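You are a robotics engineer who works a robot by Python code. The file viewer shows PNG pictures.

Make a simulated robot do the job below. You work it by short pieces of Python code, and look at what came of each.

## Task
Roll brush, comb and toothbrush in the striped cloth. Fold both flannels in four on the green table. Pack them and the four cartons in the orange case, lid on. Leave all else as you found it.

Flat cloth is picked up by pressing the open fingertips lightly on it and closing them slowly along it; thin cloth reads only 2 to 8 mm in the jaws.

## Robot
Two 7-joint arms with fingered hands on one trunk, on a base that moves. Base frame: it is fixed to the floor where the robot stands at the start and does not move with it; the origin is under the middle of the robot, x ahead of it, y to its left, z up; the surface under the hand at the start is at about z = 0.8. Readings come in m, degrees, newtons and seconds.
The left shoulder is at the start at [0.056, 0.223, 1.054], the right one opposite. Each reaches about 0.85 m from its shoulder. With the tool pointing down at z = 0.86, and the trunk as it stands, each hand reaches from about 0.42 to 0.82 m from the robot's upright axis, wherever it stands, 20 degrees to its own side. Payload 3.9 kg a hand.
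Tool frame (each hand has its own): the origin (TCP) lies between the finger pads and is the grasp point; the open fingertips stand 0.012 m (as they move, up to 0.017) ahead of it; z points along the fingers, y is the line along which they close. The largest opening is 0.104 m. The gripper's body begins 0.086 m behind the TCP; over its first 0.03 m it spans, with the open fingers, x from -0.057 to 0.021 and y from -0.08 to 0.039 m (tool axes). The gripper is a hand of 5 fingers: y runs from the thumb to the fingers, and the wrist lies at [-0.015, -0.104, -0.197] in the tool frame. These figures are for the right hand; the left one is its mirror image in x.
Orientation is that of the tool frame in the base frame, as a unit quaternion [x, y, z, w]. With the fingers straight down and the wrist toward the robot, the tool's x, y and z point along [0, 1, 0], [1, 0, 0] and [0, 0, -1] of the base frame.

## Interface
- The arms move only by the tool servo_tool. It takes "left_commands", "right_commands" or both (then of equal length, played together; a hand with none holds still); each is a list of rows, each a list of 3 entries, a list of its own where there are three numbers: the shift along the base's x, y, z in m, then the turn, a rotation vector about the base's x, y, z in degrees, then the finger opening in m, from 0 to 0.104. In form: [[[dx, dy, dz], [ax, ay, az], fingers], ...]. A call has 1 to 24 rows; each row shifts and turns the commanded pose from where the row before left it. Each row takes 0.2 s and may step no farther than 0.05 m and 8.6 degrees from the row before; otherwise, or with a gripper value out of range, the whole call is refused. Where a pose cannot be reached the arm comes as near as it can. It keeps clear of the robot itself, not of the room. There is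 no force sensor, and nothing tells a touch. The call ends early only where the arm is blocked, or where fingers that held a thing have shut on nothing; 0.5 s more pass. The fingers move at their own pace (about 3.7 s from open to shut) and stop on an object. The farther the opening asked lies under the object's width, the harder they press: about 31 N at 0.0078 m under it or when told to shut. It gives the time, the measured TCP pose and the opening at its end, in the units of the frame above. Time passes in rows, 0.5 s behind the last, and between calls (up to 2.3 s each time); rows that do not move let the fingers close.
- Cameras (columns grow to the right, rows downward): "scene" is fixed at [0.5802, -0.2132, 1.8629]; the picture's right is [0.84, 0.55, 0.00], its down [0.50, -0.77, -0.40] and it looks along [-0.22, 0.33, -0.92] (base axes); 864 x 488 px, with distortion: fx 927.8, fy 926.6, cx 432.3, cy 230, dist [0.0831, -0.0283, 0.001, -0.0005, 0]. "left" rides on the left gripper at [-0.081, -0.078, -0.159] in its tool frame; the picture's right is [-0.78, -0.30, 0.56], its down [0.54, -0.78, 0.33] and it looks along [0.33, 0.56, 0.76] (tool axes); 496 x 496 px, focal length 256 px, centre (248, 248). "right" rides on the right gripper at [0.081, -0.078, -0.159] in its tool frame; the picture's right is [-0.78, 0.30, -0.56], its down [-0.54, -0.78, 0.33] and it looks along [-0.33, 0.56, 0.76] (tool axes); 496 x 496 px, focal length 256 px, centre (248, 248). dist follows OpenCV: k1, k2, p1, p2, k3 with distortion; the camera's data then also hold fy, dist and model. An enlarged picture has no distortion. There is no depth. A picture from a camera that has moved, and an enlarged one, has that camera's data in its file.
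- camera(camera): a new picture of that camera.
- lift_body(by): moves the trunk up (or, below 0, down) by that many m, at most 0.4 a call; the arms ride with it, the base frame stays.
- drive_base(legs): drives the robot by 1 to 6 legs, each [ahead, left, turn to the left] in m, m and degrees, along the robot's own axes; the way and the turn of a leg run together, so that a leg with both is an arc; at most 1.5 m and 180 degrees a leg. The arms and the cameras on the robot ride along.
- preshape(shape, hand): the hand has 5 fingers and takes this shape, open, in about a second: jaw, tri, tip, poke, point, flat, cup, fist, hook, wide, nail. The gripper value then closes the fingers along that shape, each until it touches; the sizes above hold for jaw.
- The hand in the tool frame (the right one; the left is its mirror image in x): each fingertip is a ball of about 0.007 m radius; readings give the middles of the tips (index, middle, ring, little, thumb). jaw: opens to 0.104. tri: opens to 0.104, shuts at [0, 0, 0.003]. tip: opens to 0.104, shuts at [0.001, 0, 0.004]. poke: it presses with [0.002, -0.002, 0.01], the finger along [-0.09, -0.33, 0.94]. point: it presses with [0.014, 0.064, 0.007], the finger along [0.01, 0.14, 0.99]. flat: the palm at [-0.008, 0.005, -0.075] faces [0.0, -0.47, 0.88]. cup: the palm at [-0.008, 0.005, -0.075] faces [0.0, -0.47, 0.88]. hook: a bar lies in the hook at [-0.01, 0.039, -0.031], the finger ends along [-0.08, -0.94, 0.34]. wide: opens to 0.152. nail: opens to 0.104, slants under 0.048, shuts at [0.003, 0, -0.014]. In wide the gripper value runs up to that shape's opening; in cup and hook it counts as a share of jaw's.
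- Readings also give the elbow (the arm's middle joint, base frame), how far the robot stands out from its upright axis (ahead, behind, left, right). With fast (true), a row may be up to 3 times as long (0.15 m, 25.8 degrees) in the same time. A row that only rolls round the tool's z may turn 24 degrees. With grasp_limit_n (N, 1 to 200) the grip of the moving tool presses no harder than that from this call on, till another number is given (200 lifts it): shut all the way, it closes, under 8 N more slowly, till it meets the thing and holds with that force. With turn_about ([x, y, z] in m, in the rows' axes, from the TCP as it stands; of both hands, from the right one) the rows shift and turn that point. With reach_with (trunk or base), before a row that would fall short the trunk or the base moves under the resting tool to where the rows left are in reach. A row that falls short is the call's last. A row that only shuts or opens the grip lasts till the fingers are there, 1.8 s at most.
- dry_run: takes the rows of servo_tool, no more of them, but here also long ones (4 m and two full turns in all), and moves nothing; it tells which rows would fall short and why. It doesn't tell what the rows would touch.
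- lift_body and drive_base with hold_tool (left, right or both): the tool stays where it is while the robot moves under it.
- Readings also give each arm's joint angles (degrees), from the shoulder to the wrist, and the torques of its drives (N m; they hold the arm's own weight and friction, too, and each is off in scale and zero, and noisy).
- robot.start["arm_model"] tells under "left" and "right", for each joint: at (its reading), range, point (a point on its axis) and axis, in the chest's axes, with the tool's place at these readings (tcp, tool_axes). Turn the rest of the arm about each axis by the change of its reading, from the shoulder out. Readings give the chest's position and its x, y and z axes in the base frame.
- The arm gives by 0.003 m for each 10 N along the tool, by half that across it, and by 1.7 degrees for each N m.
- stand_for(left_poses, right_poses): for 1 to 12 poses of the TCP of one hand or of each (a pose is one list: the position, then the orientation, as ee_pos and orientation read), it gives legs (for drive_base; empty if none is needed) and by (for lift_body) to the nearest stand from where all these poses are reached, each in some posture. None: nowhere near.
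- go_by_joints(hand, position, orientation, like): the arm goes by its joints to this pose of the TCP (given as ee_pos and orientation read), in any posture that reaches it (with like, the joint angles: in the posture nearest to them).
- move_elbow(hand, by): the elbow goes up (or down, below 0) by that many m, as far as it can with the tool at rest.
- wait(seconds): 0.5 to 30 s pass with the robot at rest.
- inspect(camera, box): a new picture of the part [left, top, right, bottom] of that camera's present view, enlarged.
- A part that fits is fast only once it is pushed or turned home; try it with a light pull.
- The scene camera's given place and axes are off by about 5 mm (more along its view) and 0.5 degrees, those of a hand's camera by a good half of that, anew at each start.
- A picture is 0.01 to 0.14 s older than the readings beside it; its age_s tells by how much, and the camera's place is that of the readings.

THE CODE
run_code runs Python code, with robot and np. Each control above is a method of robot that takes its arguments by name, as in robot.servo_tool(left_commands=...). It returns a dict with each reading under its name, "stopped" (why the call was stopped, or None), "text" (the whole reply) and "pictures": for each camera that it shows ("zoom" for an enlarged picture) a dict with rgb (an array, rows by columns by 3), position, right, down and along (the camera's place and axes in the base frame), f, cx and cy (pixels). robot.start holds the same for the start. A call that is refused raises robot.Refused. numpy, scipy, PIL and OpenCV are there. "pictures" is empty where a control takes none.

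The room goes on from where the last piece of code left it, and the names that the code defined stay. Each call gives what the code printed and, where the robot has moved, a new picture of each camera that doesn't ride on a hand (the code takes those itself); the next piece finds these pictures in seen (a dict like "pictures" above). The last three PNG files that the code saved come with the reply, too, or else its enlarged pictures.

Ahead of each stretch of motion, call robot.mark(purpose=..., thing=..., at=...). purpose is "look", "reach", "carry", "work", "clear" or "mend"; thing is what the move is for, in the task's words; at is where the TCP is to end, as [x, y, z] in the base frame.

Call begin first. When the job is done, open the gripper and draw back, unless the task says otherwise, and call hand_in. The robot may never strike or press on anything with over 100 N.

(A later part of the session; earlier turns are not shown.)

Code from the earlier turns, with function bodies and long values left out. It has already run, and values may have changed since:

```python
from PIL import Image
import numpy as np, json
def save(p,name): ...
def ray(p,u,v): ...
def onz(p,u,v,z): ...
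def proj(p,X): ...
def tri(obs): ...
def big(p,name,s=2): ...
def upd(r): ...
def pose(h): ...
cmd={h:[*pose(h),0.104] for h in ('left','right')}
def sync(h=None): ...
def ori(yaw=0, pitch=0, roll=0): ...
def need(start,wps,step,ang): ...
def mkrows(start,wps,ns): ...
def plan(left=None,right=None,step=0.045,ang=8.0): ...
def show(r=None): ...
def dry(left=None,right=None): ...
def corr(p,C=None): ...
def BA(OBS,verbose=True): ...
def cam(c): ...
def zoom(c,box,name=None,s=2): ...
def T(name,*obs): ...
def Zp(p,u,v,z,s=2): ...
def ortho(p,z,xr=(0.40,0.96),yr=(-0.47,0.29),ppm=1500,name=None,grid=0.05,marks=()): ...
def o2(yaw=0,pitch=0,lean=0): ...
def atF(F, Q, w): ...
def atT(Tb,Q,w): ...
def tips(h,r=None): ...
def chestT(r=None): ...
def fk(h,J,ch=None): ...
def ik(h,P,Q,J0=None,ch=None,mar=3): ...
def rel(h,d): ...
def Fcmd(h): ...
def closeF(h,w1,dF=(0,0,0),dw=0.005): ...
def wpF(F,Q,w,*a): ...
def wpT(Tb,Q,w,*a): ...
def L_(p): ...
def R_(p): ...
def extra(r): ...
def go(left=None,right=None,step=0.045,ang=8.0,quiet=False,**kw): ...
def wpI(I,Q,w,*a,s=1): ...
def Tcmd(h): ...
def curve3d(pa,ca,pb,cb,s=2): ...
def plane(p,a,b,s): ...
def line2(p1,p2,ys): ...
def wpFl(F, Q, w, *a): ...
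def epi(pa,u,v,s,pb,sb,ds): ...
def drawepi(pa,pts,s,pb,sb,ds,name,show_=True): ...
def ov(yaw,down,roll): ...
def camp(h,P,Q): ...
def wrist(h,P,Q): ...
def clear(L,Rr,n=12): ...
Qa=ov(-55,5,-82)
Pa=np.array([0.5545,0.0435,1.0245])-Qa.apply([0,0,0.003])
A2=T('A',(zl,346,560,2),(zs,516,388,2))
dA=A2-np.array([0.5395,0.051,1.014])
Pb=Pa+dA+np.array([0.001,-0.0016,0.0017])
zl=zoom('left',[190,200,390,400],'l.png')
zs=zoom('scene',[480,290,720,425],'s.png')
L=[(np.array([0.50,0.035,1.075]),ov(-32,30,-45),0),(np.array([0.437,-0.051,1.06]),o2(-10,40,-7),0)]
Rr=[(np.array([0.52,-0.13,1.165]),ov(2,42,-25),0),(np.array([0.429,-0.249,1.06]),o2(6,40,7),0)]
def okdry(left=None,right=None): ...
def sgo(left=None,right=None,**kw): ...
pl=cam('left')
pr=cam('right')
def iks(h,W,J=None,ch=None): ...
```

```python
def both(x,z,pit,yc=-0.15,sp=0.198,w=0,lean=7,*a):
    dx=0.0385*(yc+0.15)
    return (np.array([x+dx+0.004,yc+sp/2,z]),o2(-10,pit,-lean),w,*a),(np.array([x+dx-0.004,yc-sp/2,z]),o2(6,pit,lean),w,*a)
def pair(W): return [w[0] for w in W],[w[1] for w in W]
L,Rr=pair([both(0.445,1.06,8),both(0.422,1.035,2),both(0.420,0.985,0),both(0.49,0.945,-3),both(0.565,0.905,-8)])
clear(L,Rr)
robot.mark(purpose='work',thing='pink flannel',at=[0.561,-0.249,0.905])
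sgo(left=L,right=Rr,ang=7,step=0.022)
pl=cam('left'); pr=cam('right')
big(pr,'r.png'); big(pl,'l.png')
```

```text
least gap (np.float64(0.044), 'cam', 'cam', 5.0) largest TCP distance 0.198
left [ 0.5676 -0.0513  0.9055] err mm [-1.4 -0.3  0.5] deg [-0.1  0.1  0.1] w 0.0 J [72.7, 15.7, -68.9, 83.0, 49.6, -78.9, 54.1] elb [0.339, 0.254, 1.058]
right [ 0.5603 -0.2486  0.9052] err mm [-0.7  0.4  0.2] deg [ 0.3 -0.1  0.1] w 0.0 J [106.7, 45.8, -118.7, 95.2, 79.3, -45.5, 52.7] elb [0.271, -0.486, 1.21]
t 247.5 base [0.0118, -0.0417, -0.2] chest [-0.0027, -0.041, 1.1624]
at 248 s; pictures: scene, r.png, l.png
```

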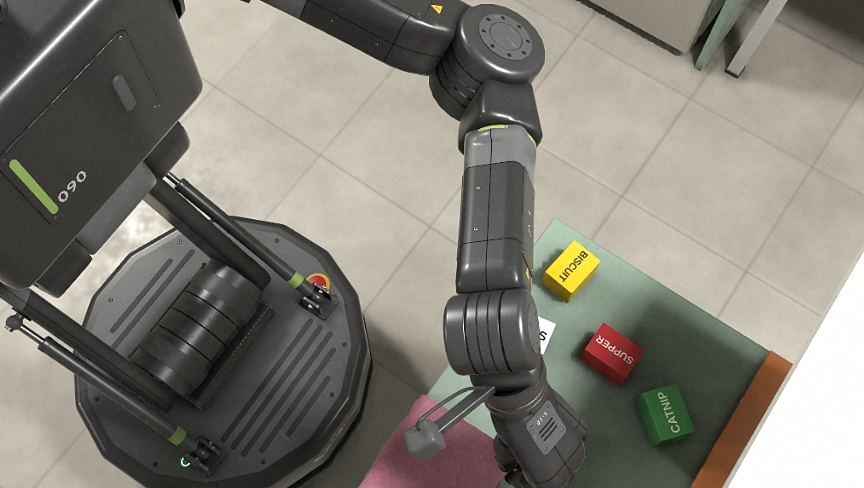

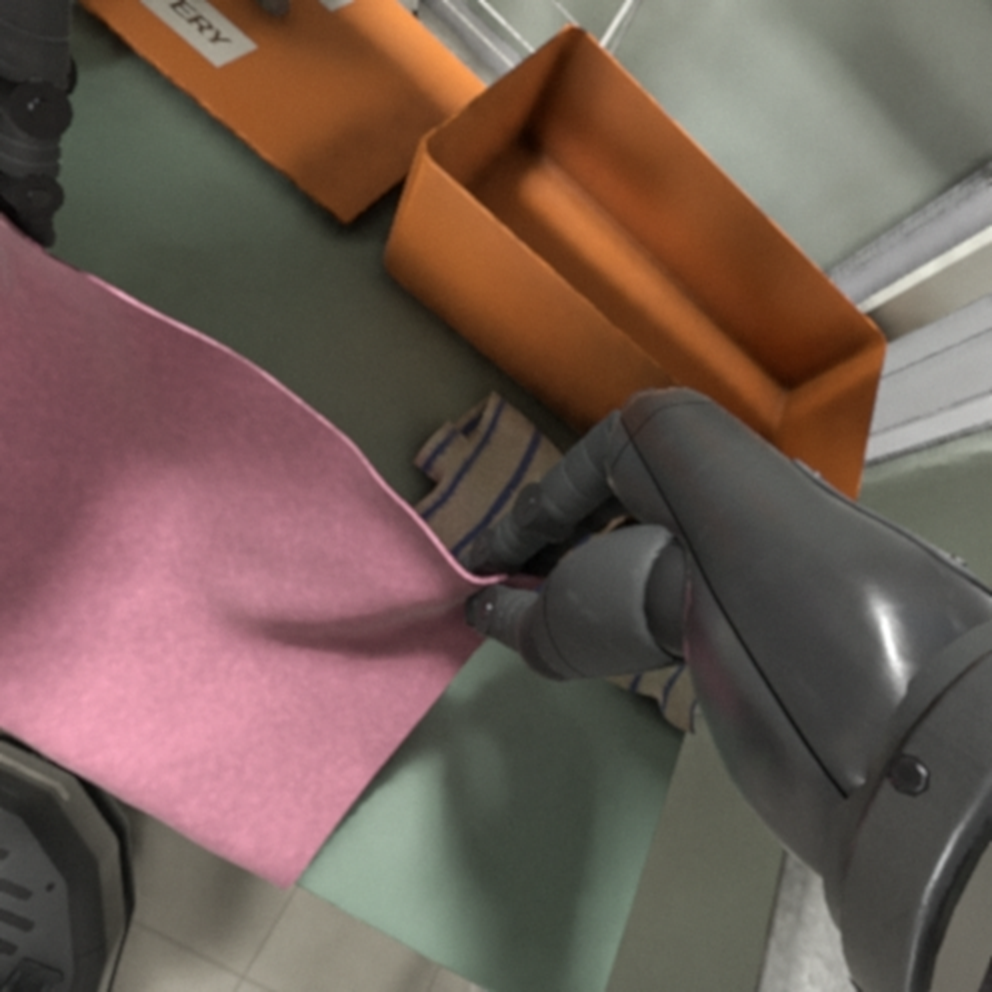

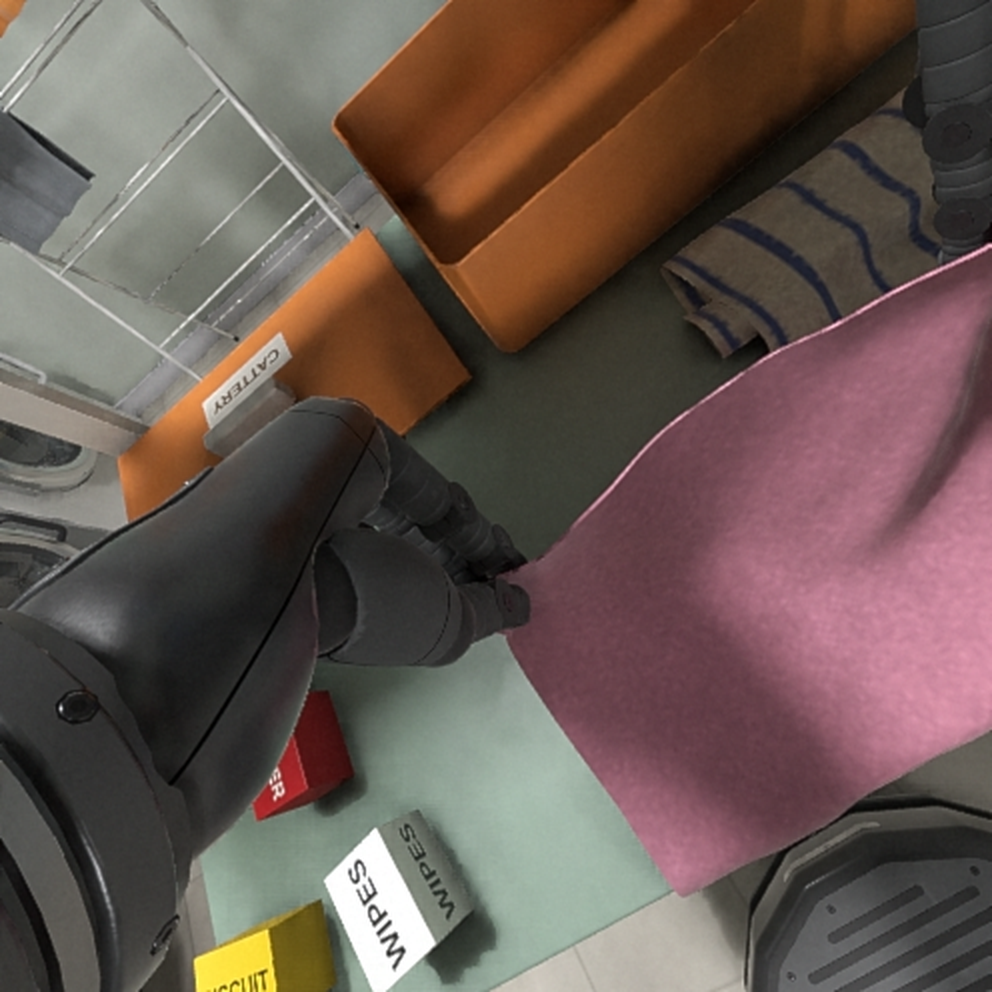

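```python
seen['scene']['cam']='scene'
D=T('D',(pl,682,897,2),(seen['scene'],391,395,1))
print('D',Zp(pl,682,897,0.799),'C',Zp(pr,287,890,0.799), 'table edge',Zp(pl,672,888,0.7995),Zp(pr,297,884,0.7995))
for uv in [(150,820),(0,735)]: print(Zp(pr,*uv,0.797))
for uv in [(830,818),(990,733)]: print(Zp(pl,*uv,0.797))
a=ortho(pl,0.802,(0.38,0.62),(-0.32,0.04),2200,None,0.02); b=ortho(pr,0.802,(0.38,0.62),(-0.32,0.04),2200,None,0.02)
I=Image.new('RGB',(a.width*2,a.height)); I.paste(a,(0,0)); I.paste(b,(a.width,0)); I.save('o.png')
```

```text
D [ 0.4331 -0.0375  0.8433] [[24.2, 20.2], [16.6, 2.3]]
D [ 0.4397 -0.0166  0.799 ] C [ 0.4289 -0.265   0.799 ] table edge [ 0.4444 -0.0149  0.7995] [ 0.4324 -0.2675  0.7995]
[ 0.4293 -0.199   0.797 ]
[ 0.4325 -0.1319  0.797 ]
[ 0.4361 -0.0905  0.797 ]
[ 0.4329 -0.162   0.797 ]
at 248 s; pictures: o.png
```

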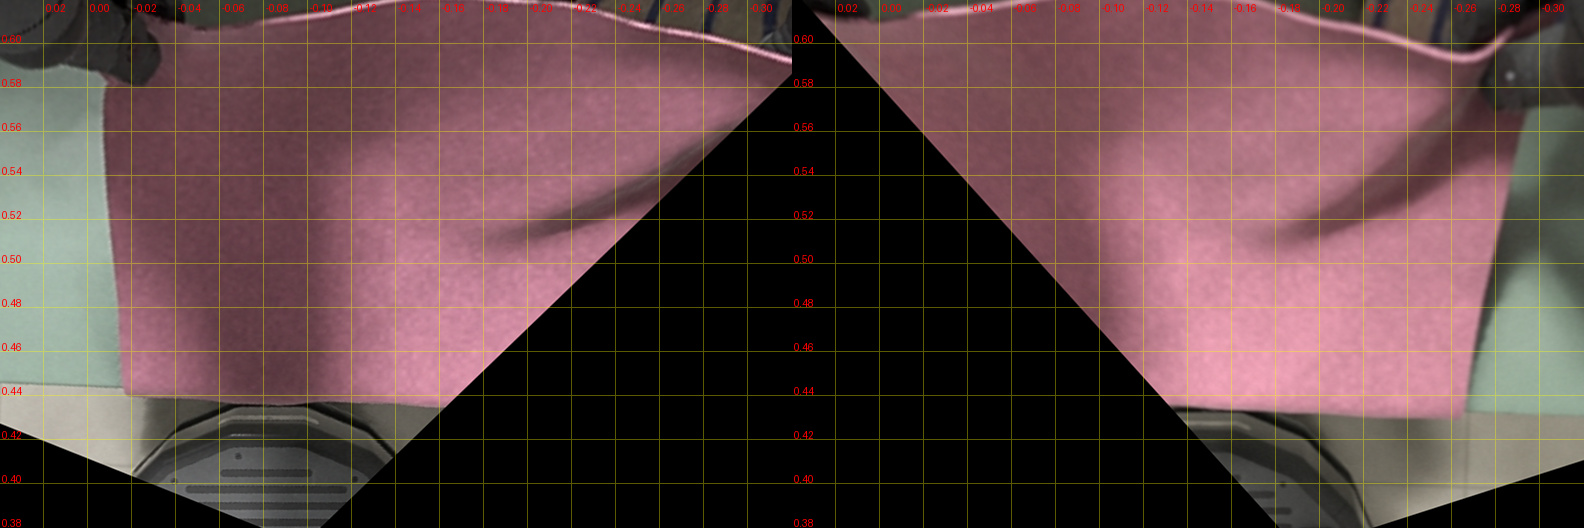

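```python
zs=zoom('scene',[330,360,560,488],'s.png'); zl=zoom('left',[290,350,436,496],'l.png'); zr=zoom('right',[60,350,206,496],'r.png'); print(zl['position'],zr['position'])
```

```text
[ 0.5052 -0.1019  1.0827] [ 0.501  -0.1944  1.0814]
at 248 s; pictures: s.png, l.png, r.png
```

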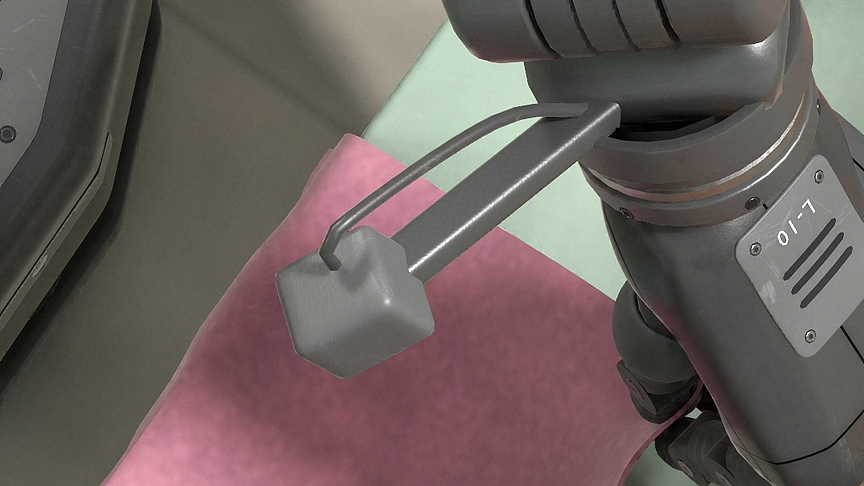

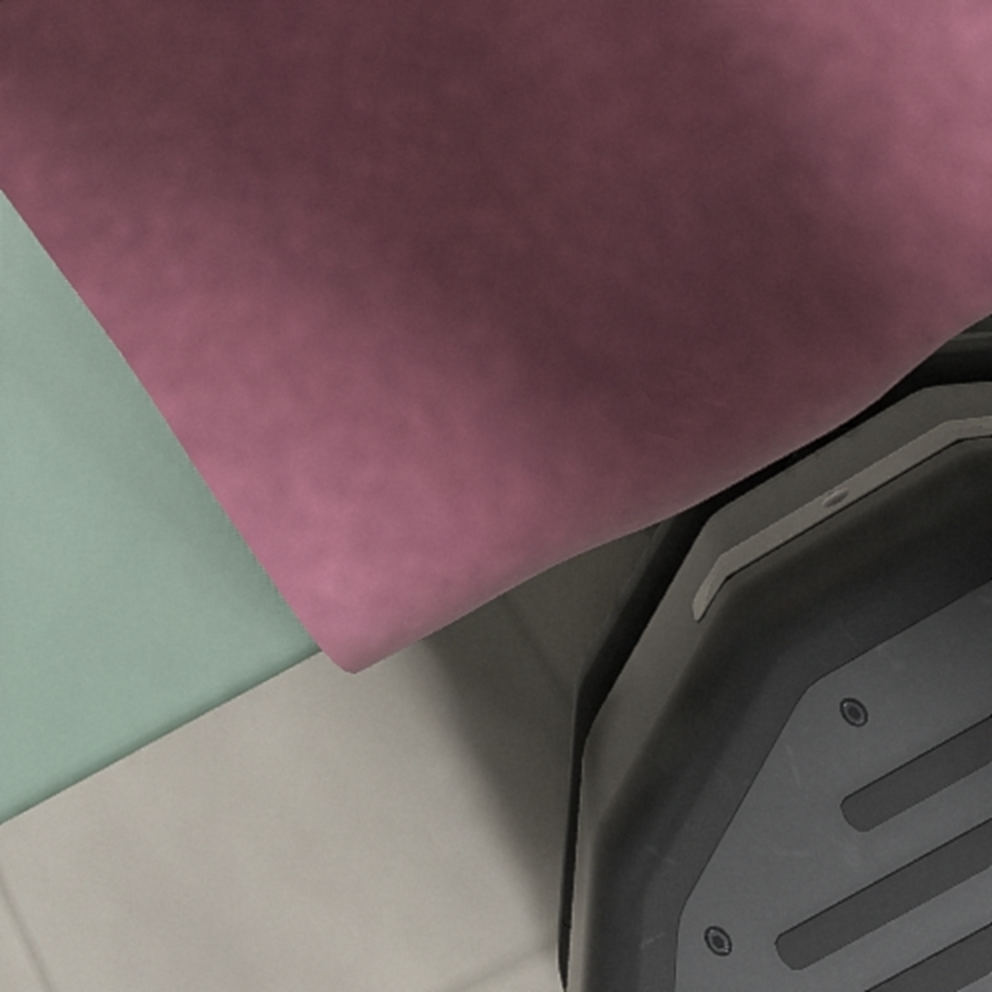

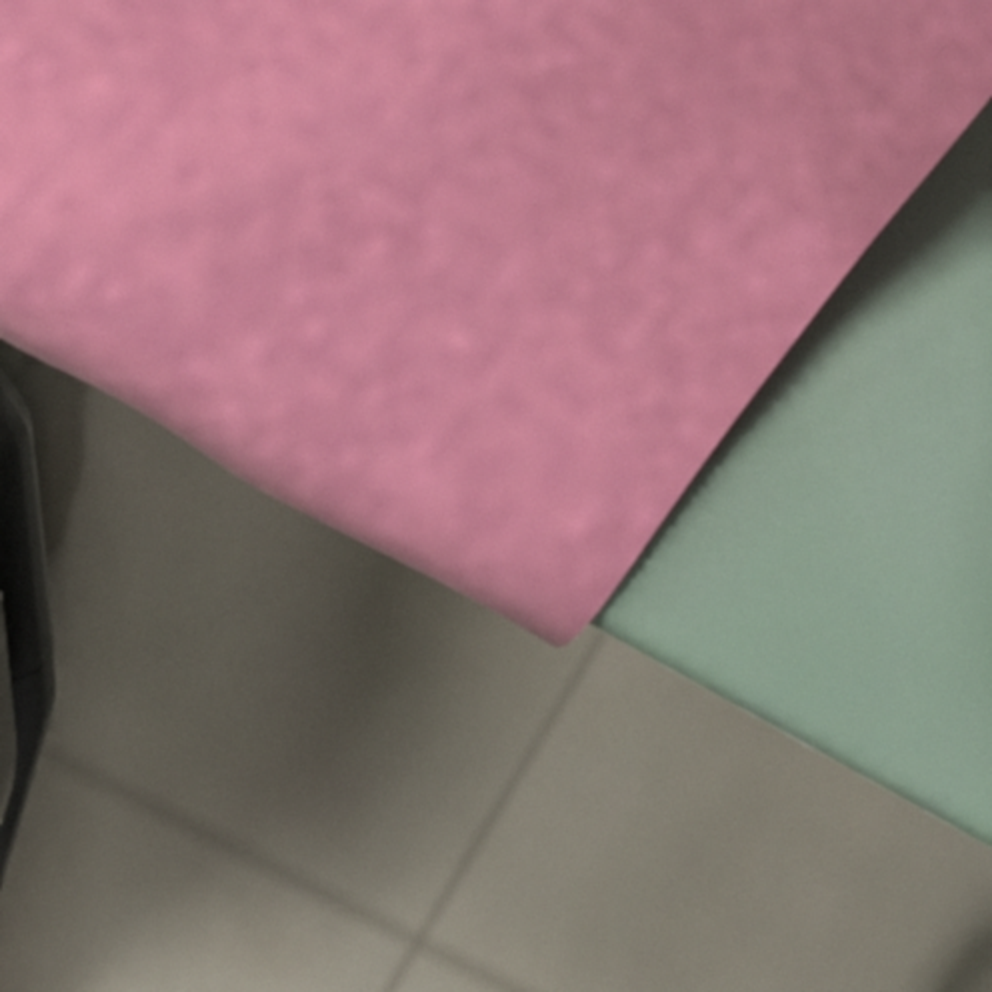

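```python
L,Rr=pair([both(0.604,0.888,-10)])
sgo(left=L,right=Rr,ang=7,step=0.014)
zs=zoom('scene',[330,360,560,488],'s.png'); pl=cam('left'); pr=cam('right')
a=ortho(pl,0.802,(0.38,0.62),(-0.32,0.04),2200,None,0.02); b=ortho(pr,0.802,(0.38,0.62),(-0.32,0.04),2200,None,0.02)
I=Image.new('RGB',(a.width*2,a.height)); I.paste(a,(0,0)); I.paste(b,(a.width,0)); I.save('o.png'); big(pl,'l.png')
```

```text
left [ 0.6076 -0.0517  0.8882] err mm [-0.4 -0.7  0.2] deg [-0.  -0.2  0.1] w 0.0 J [73.5, 10.8, -68.5, 68.6, 51.4, -74.4, 46.1] elb [0.345, 0.226, 1.062]
right [ 0.5998 -0.2485  0.8875] err mm [-0.2  0.5 -0.5] deg [0.1 0.1 0.1] w 0.0 J [102.2, 39.4, -117.2, 81.7, 87.6, -44.9, 42.8] elb [0.297, -0.457, 1.197]
t 249.7 base [0.0118, -0.0417, -0.2] chest [-0.0019, -0.0411, 1.1635]
at 250 s; pictures: scene, s.png, o.png, l.png
```

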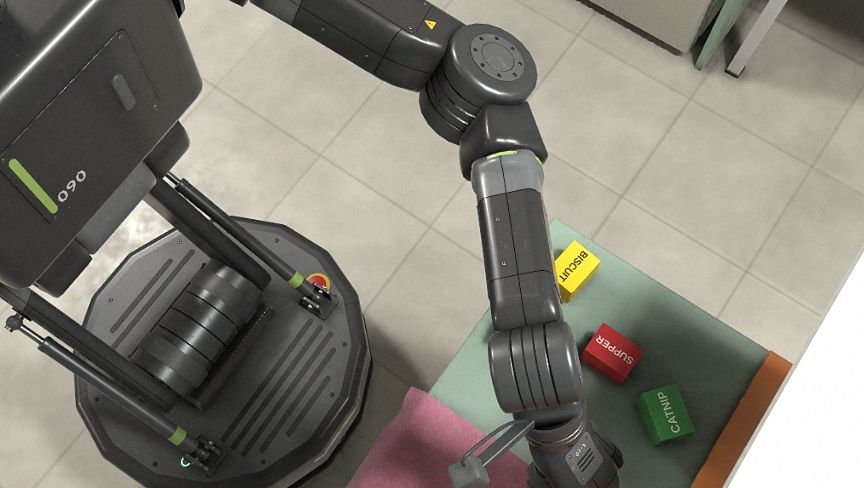

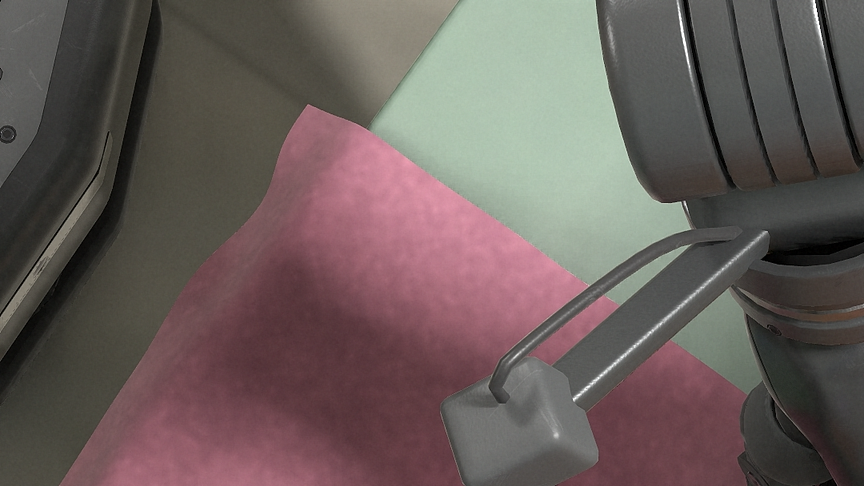

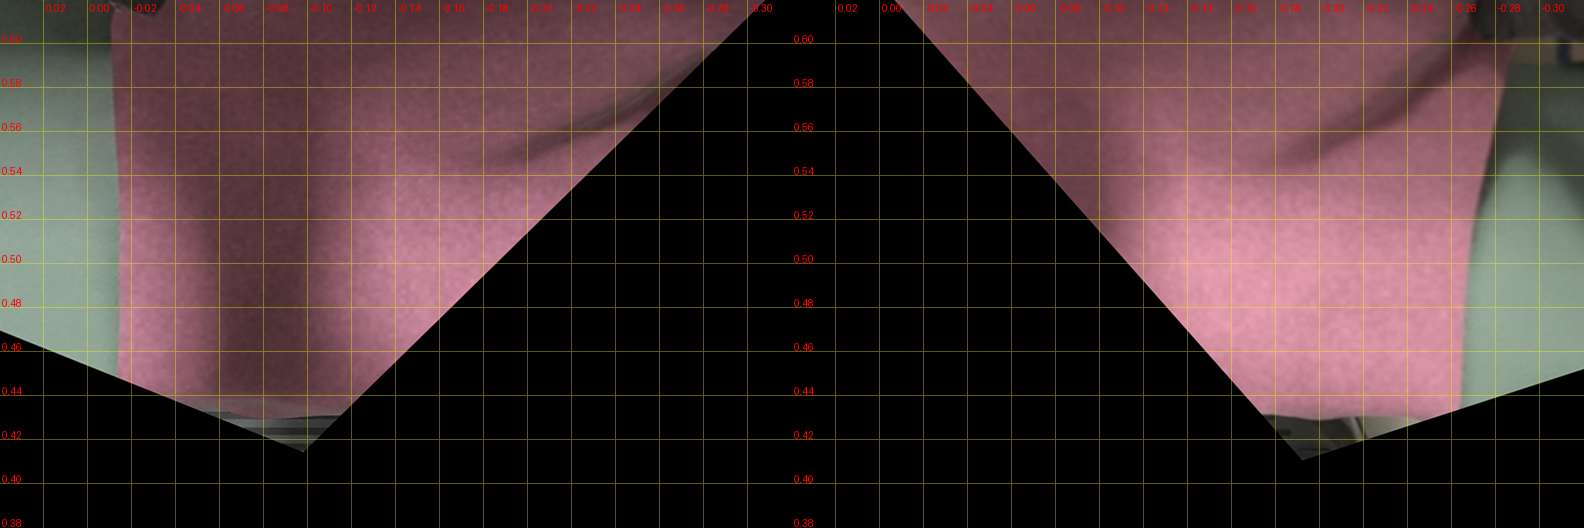

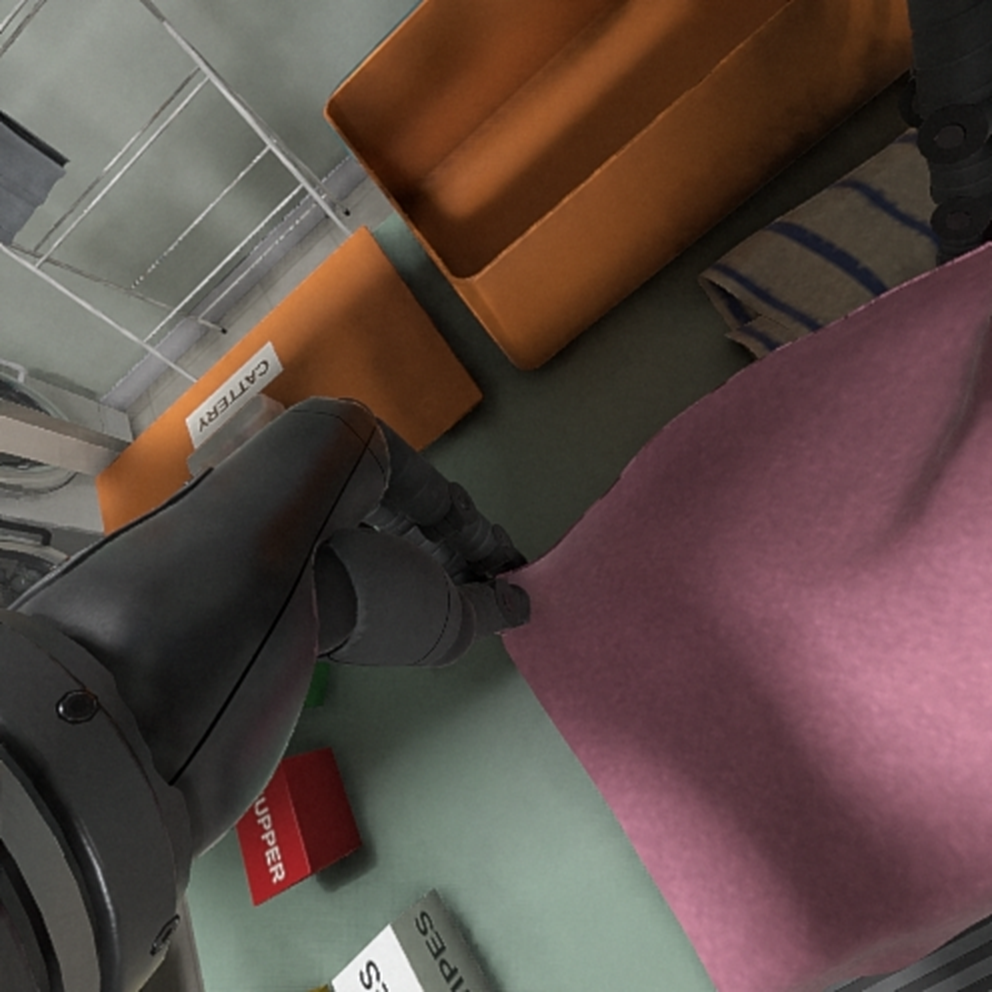

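```python
def bothp(xl,xr,z,pit,yl=-0.043,yr=-0.248,w=0,*a):
    return (np.array([xl,yl,z]),o2(-10,pit,-7),w,*a),(np.array([xr,yr,z]),o2(6,pit,7),w,*a)
L,Rr=pair([bothp(0.622,0.618,0.886,-10,-0.047,-0.249,0,0.009),bothp(0.56,0.554,0.878,8),bothp(0.495,0.488,0.858,30),bothp(0.452,0.444,0.836,44)])
clear(L,Rr)
robot.mark(purpose='work',thing='pink flannel',at=[0.444,-0.248,0.836])
sgo(left=L,right=Rr,ang=6,step=0.018)
zs=zoom('scene',[330,360,560,488],'s.png'); pl=cam('left'); pr=cam('right'); big(pl,'l.png'); big(pr,'r.png')
```

```text
least gap (np.float64(0.043), 'cam', 'cam', 0.09) largest TCP distance 0.205
left [ 0.4513 -0.0434  0.8362] err mm [-0.7 -0.4  0.2] deg [0.  0.2 0. ] w 0.0 J [39.4, 30.4, -86.3, 116.1, -42.5, -69.1, 93.4] elb [0.211, 0.332, 0.928]
right [ 0.4438 -0.2475  0.8357] err mm [-0.2  0.5 -0.3] deg [ 0.  -0.3 -0.1] w 0.0 J [58.2, 64.4, -110.3, 123.9, -52.3, -63.3, 124.2] elb [0.162, -0.55, 1.066]
t 253.9 base [0.0118, -0.0417, -0.2] chest [-0.0042, -0.041, 1.1631]
at 254 s; pictures: scene, s.png, l.png, r.png
```

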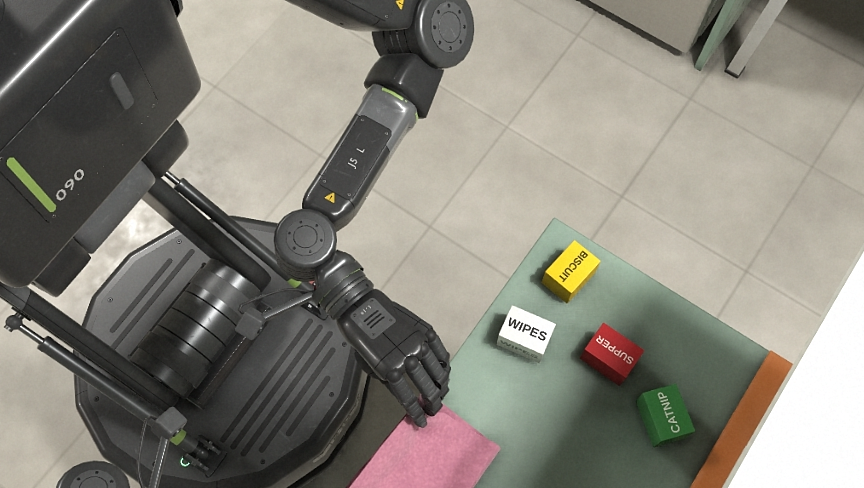

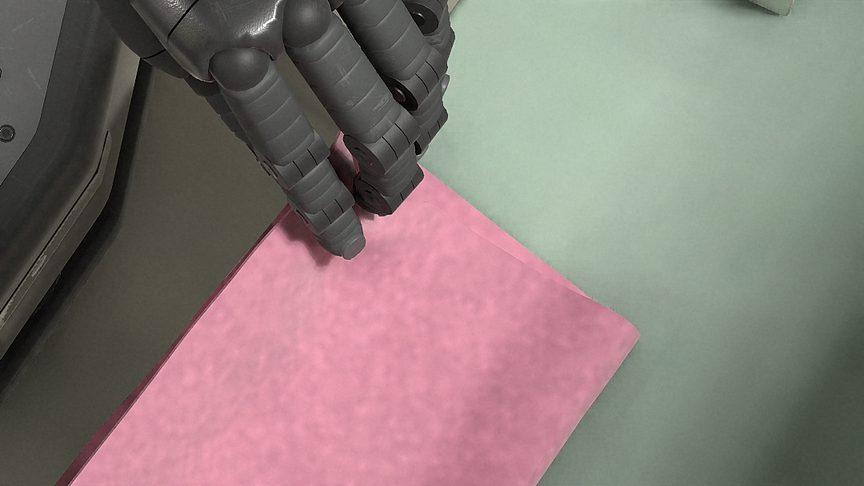

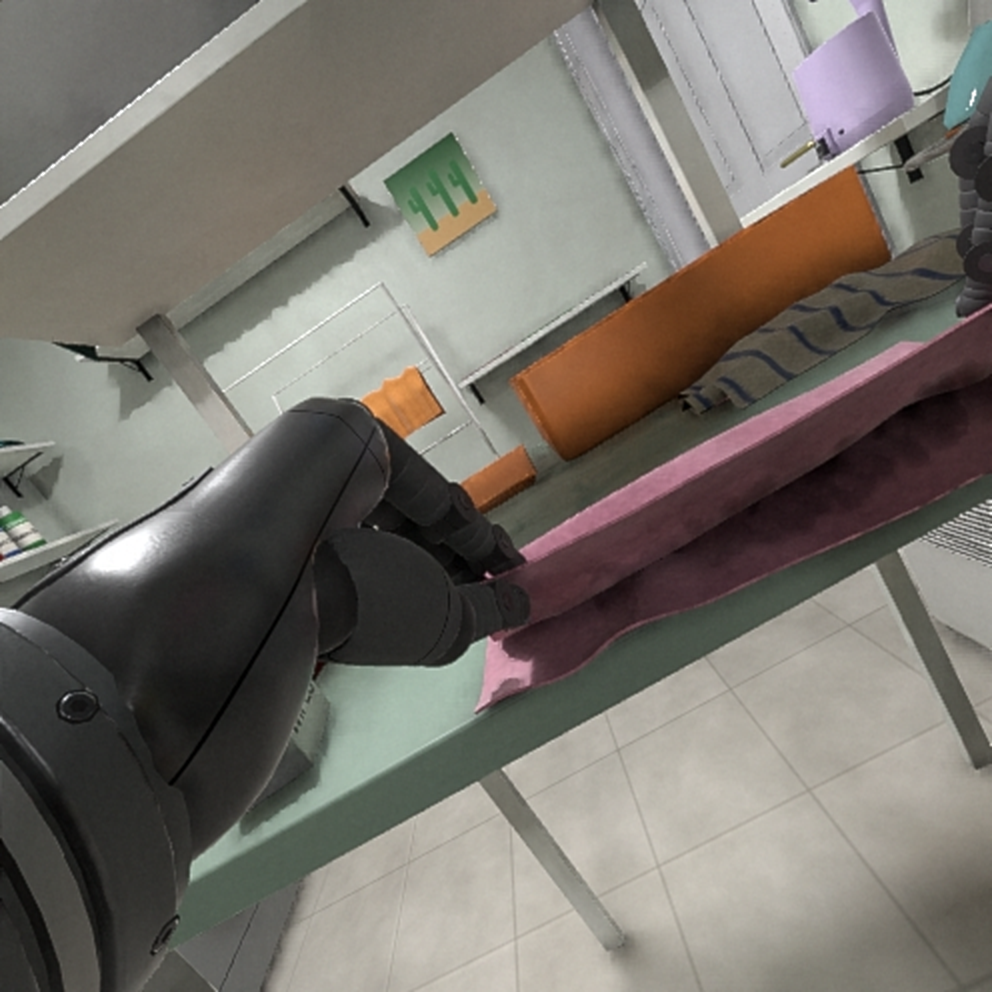

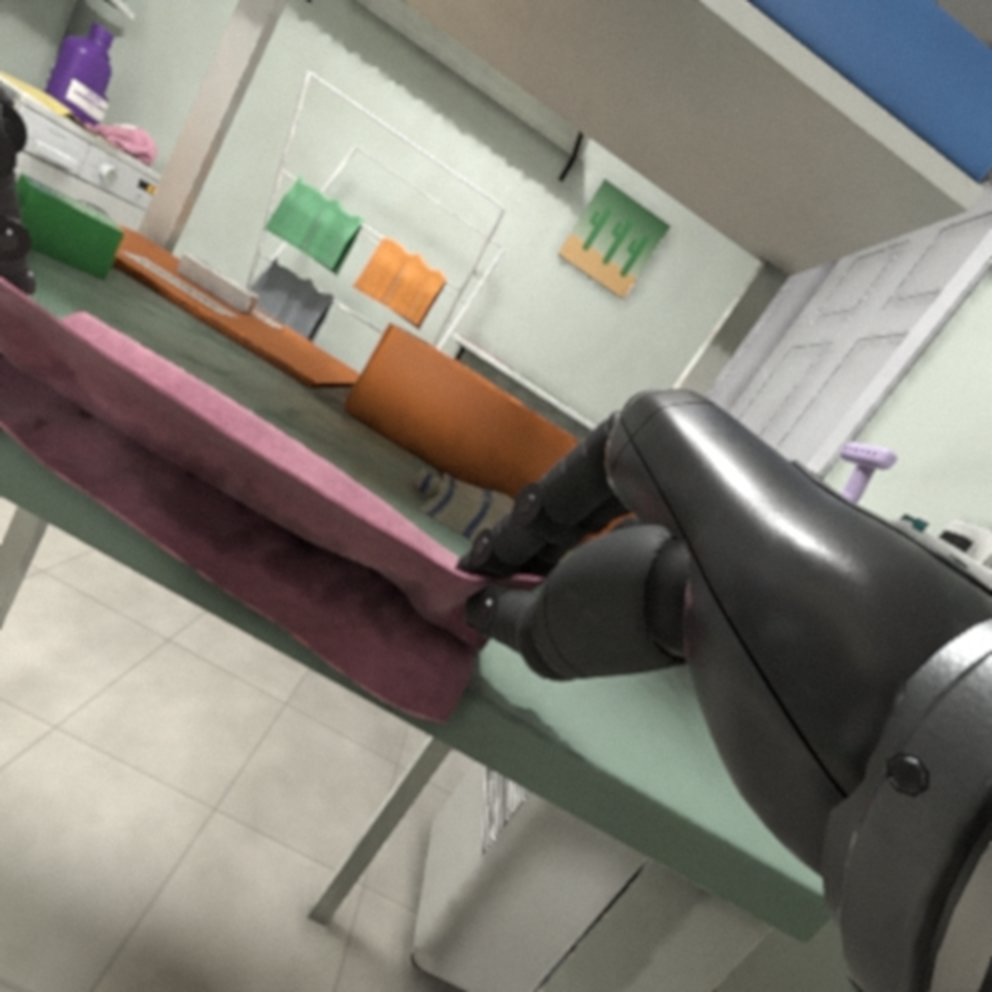

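```python
print('fold',Zp(zs,640,333,0.808,1),Zp(zs,536,485,0.808,1))
print('top edge',Zp(zs,287,205,0.84,1),Zp(zs,70,485,0.835,1),'top corner',Zp(zs,340,131,0.838,1))
print('bottom edge',Zp(zs,55,485,0.795,1),Zp(zs,245,255,0.797,1),'bottom side',Zp(zs,425,168,0.802,1),Zp(zs,570,282,0.802,1))
print('D',Zp(pl,476,713,0.797),'C',Zp(pr,447,722,0.79),Zp(pr,447,722,0.785), 'side at edge',Zp(pr,470,682,0.802))
print('fold right end',Zp(pl,900,342,0.815), 'fold left end',Zp(pr,80,312,0.815))
print(np.round(tips('left'),4)); print(np.round(tips('right'),4))
zr=zoom('right',[170,250,300,380],'r.png'); zl=zoom('left',[210,250,340,380],'l.png')
```

```text
fold [ 0.5463 -0.0214  0.808 ] [ 0.5439 -0.0756  0.808 ]
top edge [ 0.4415 -0.0523  0.84  ] [ 0.4336 -0.152   0.835 ] top corner [ 0.4421 -0.0252  0.838 ]
bottom edge [ 0.4241 -0.1522  0.795 ] [ 0.4334 -0.0653  0.797 ] bottom side [ 0.4652 -0.014   0.802 ] [ 0.5205 -0.019   0.802 ]
D [ 0.455  -0.0054  0.797 ] C [ 0.4251 -0.2587  0.79  ] [ 0.4322 -0.2611  0.785 ] side at edge [ 0.4354 -0.2605  0.802 ]
fold right end [ 0.514  -0.2583  0.815 ] fold left end [ 0.5422 -0.0175  0.815 ]
[[ 0.4579 -0.0504  0.8376]
 [ 0.4599 -0.0335  0.8346]
 [ 0.4577 -0.0163  0.8327]
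 [ 0.4555 -0.0005  0.8422]
 [ 0.4501 -0.0432  0.8293]]
[[ 0.4459 -0.2396  0.8342]
 [ 0.4517 -0.2559  0.8339]
 [ 0.4487 -0.2748  0.8333]
 [ 0.4449 -0.2917  0.8425]
 [ 0.4407 -0.2496  0.8282]]
at 254 s; pictures: r.png, l.png
```

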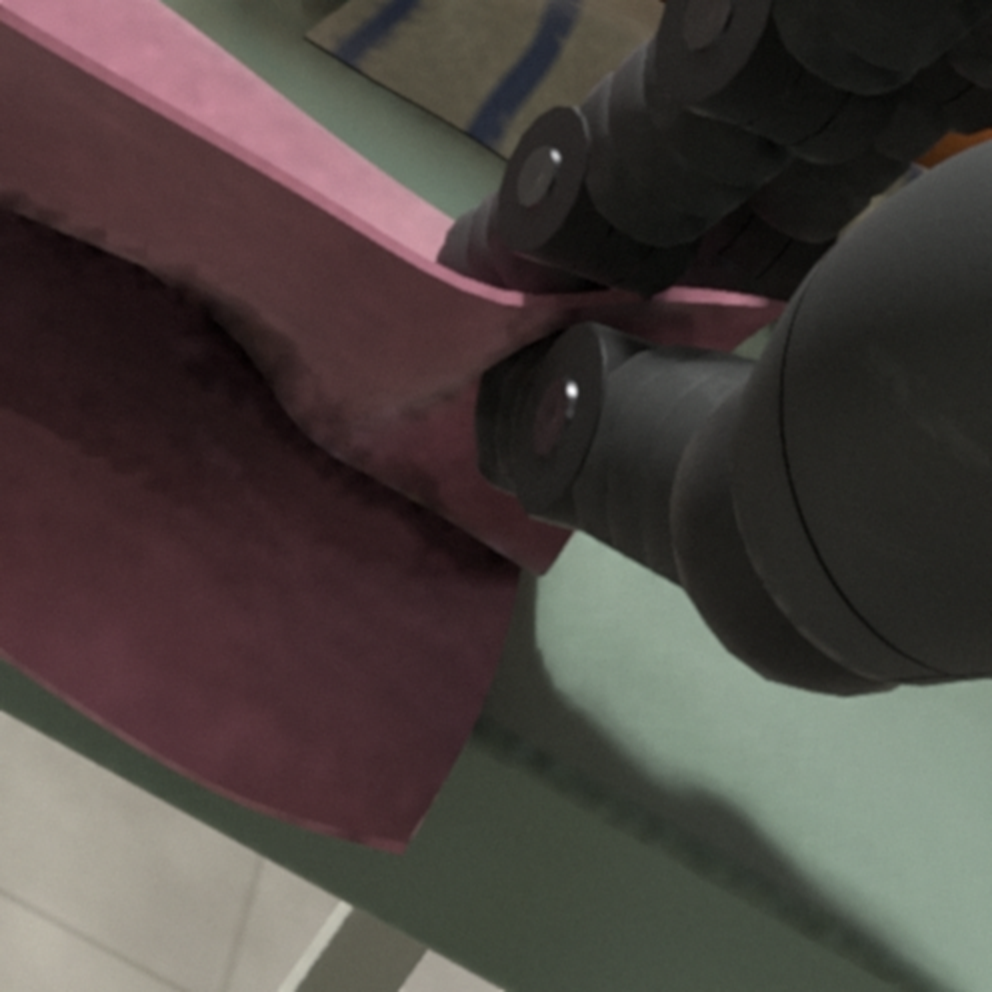

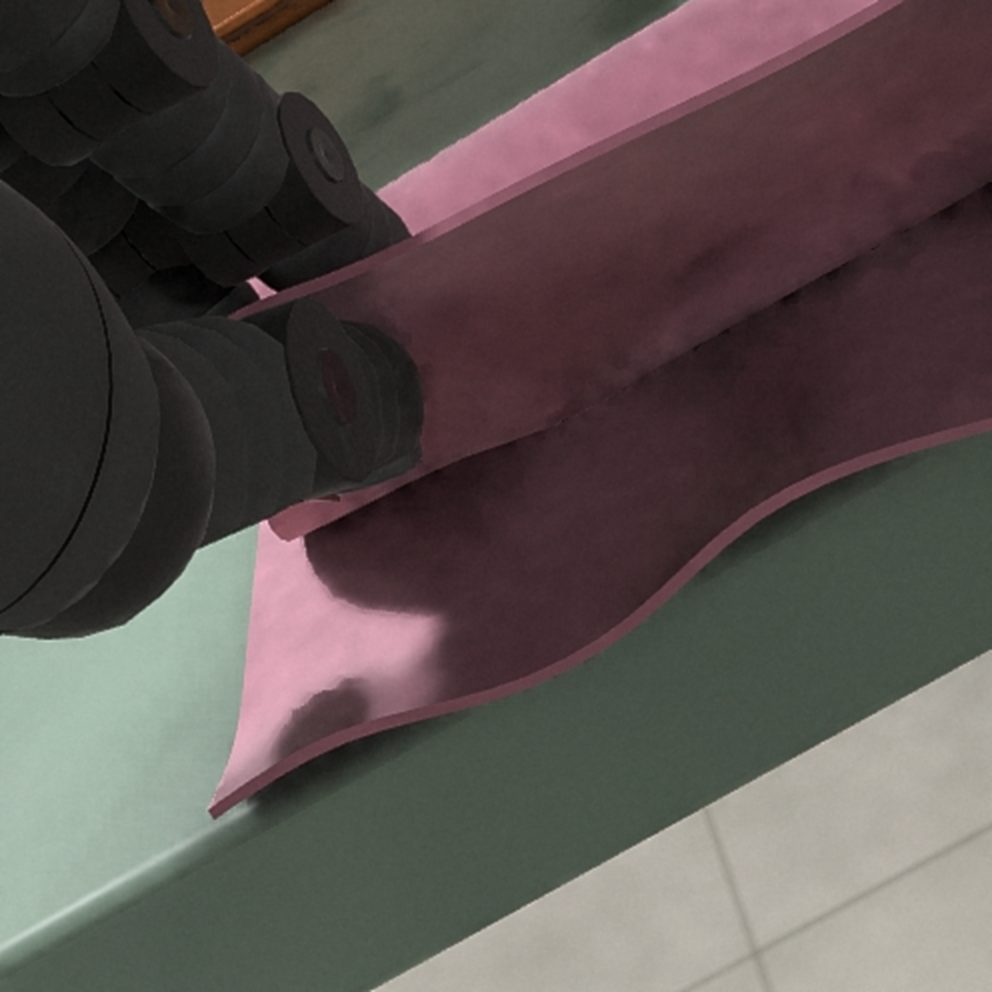

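```python
L,Rr=pair([bothp(0.4405,0.431,0.8215,46,-0.034,-0.239,0,0.008)])
sgo(left=L,right=Rr,quiet=True)
QL=cmd['left'][1];QR=cmd['right'][1]; TL=tips('left')[4]; TR=tips('right')[4]; print(TL,TR)
robot.mark(purpose='clear',thing='pink flannel',at=[0.405,-0.25,0.85])
def wpTl(Tb,Q,w,*a): return (np.array(Tb,float)-Q.apply([0,-w/2-0.007,0.003]),Q,w,*a)
sgo(left=[wpT(TL+[-0.002,0,-0.001],QL,0.022),wpT(TL+[-0.018,0,-0.003],QL,0.034,0.008),wpT(TL+[-0.05,-0.005,0.0],QL,0.05,0.016)],
    right=[wpT(TR+[-0.002,0,-0.001],QR,0.022),wpT(TR+[-0.018,0,-0.003],QR,0.034,0.008),wpT(TR+[-0.045,-0.005,0.0],QR,0.05,0.016)])
zs=zoom('scene',[330,360,560,488],'s.png'); pl=cam('left'); pr=cam('right'); big(pl,'l.png'); big(pr,'r.png')
```

```text
[ 0.4383 -0.034   0.8144] [ 0.4284 -0.2402  0.8131]
left [ 0.4076 -0.0424  0.84  ] err mm [-0.5 -0.2  0.5] deg [-0.   0.2  0.1] w 0.0469 J [35.0, 31.2, -89.1, 120.9, -49.9, -73.8, 92.9] elb [0.191, 0.336, 0.917]
right [ 0.4032 -0.2427  0.8381] err mm [-0.2  0.8 -0.1] deg [ 0.3 -0.2  0.4] w 0.0462 J [54.6, 65.8, -113.6, 128.0, -59.5, -69.1, 124.6] elb [0.149, -0.554, 1.062]
t 257.4 base [0.0118, -0.0417, -0.2] chest [-0.0051, -0.041, 1.1633]
at 258 s; pictures: scene, s.png, l.png, r.png
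```

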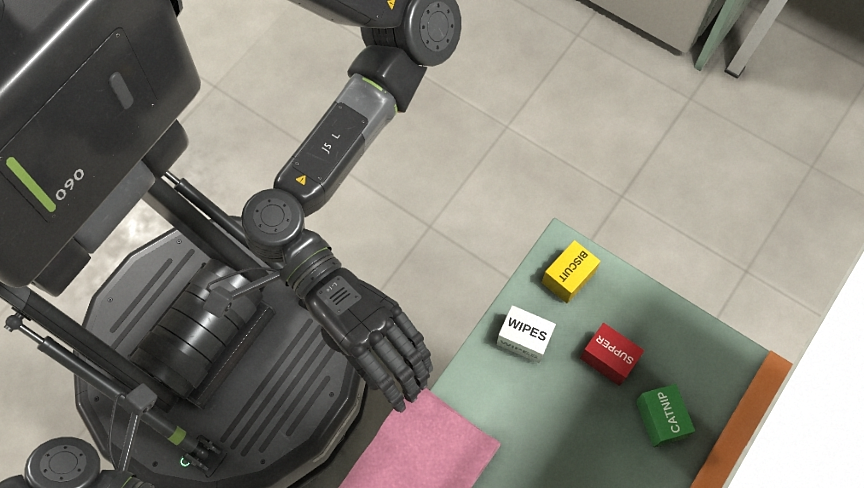

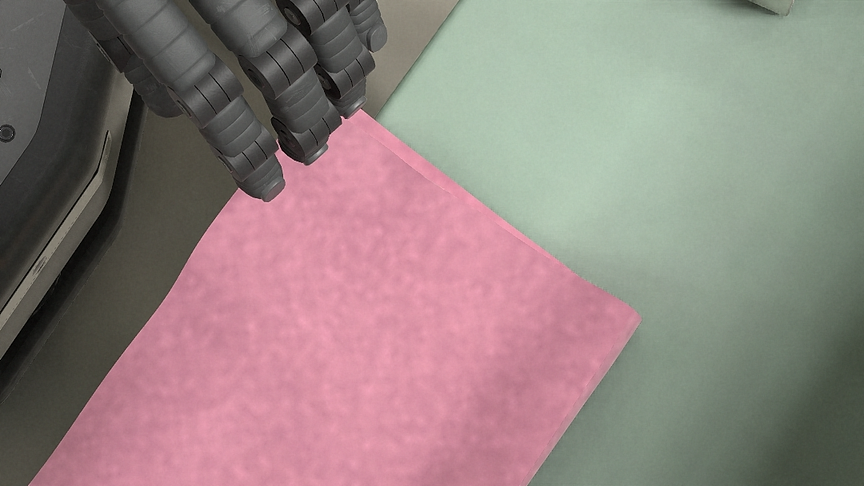

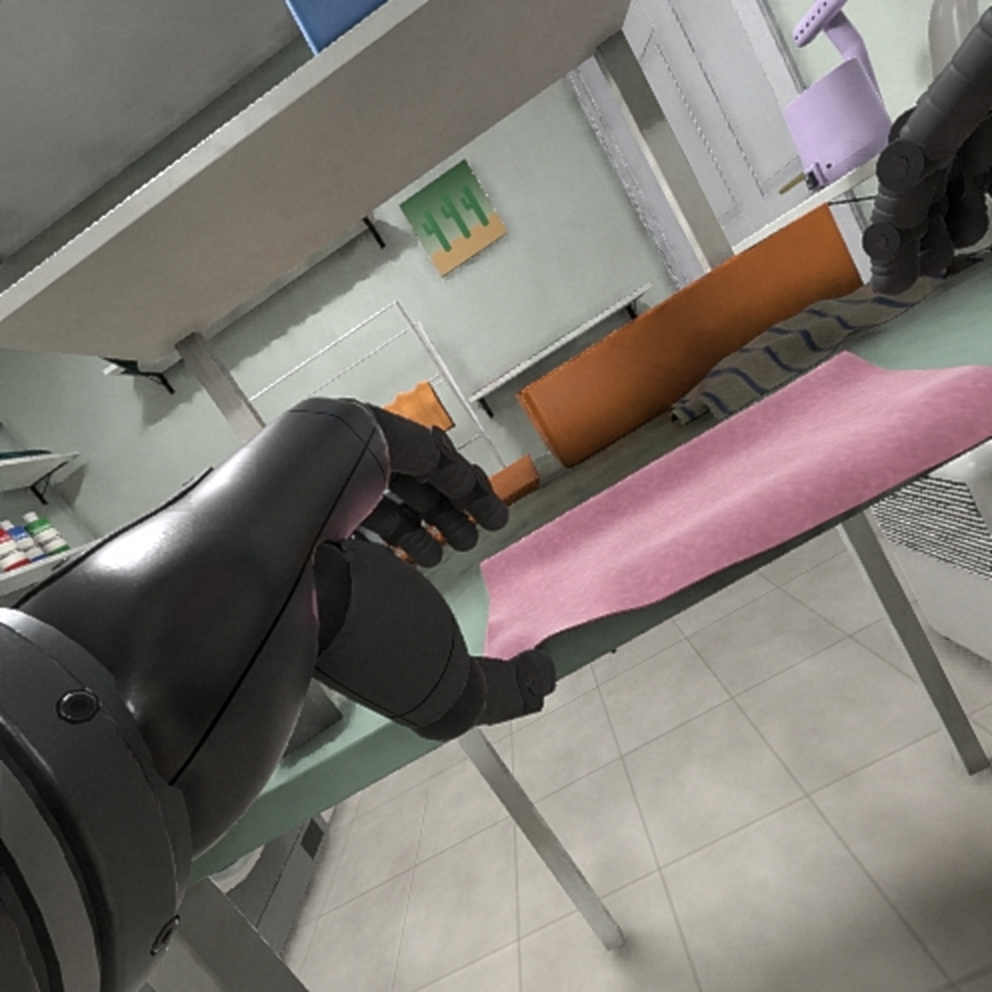

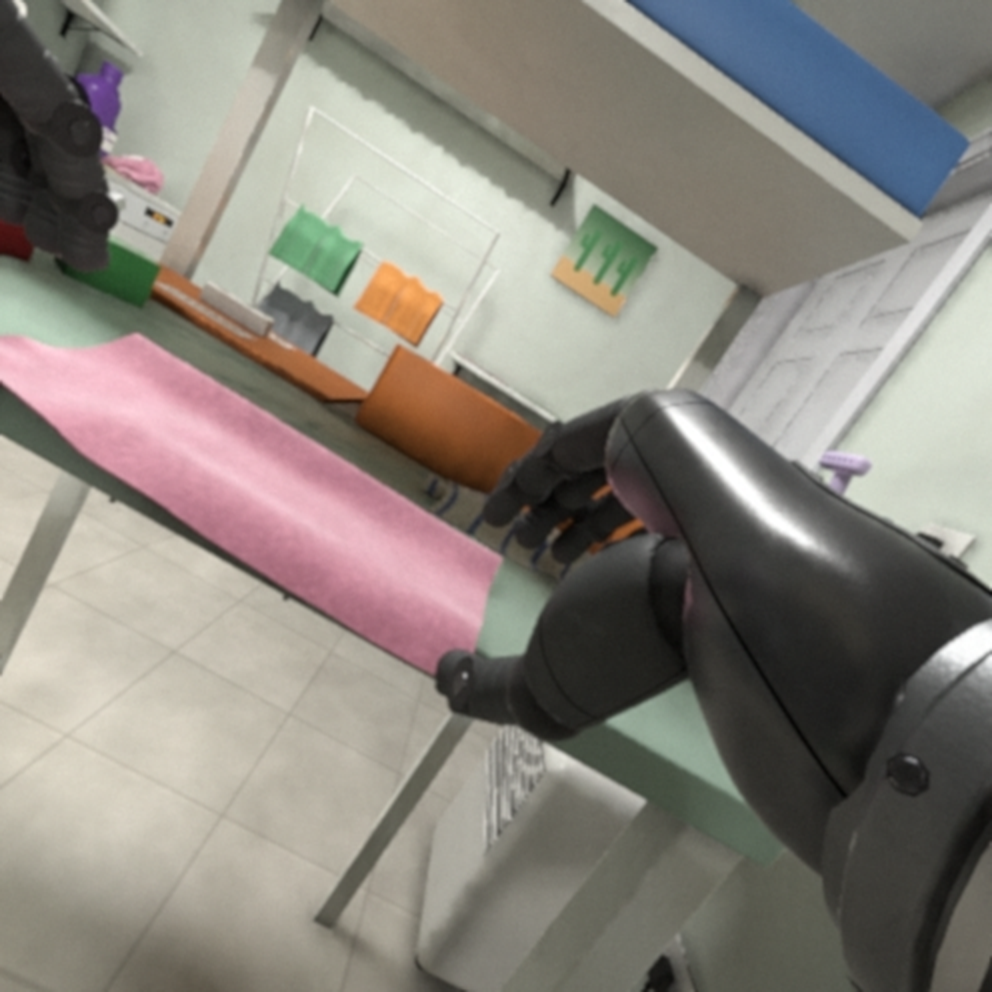

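```python
QLc=o2(-25,55,0); QRs=o2(80,28,0)
L=[wpT([0.385,-0.10,0.80],o2(-15,50,-4),0.05),wpT([0.385,-0.215,0.782],QLc,0.05)]
Rr=[(np.array([0.425,-0.285,0.895]),o2(38,34,4),0.045),(np.array([0.470,-0.315,0.865]),QRs,0.045)]
clear(L,Rr); iks('left',L+[wpT([0.4245,-0.243,0.776],QLc,0.05),([0.44,-0.228,0.855],o2(-25,70,0))]); iks('right',Rr+[([0.475,-0.235,0.825],QRs),([0.478,-0.14,0.90],o2(85,-5,0)),([0.48,-0.02,0.83],o2(85,-40,0))])
print(okdry(L,Rr))
```

```text
least gap (np.float64(0.088), 'cam', 'cam', 0.09) largest TCP distance 0.200
left [ 0.403 -0.105  0.826] [ 35.  21. -92. 111. -56. -73.  93.] 0.0 0.0 elb [0.2  0.28 0.9 ] wr [ 0.2  -0.02  0.87]
left [ 0.399 -0.222  0.81 ] [ 36.   4. -96.  91. -62. -68.  97.] 0.0 0.0 elb [0.21 0.18 0.89] wr [ 0.21 -0.11  0.84]
left [ 0.439 -0.25   0.804] [ 38.  -1. -94.  80. -61. -64. 101.] 0.0 0.0 elb [0.22 0.15 0.9 ] wr [ 0.24 -0.14  0.83]
left [ 0.44  -0.228  0.855] [ 40.   2. -97.  82. -75. -70. 110.] 0.0 0.0 elb [0.23 0.17 0.9 ] wr [ 0.25 -0.12  0.82]
right [ 0.425 -0.285  0.895] [ 111.   83. -144.  122.  -94.  -13.  169.] 1.0 0.8 elb [ 0.09 -0.59  1.16] wr [ 0.29 -0.42  1.  ]
right [ 0.47  -0.315  0.865] [ 108.   69. -144.  112. -112.  -11.  169.] 34.8 30.0 elb [ 0.16 -0.57  1.18] wr [ 0.34 -0.41  0.99]
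right [ 0.475 -0.235  0.825] [ 101.   55. -144.  107. -107.  -19.  169.] 22.8 21.6 elb [ 0.23 -0.53  1.17] wr [ 0.37 -0.37  0.95]
right [ 0.478 -0.14   0.9  ] [ 104.   37. -116.   95.  -60.   44.  137.] 0.0 0.0 elb [ 0.3  -0.45  1.2 ] wr [ 0.49 -0.23  1.11]
right [ 0.48 -0.02  0.83] [  99.   -8. -127.   62.  -65.   64.  157.] 0.0 0.0 elb [ 0.35 -0.2   1.19] wr [0.5  0.03 1.05]
True
at 258 s; pictures: scene
```

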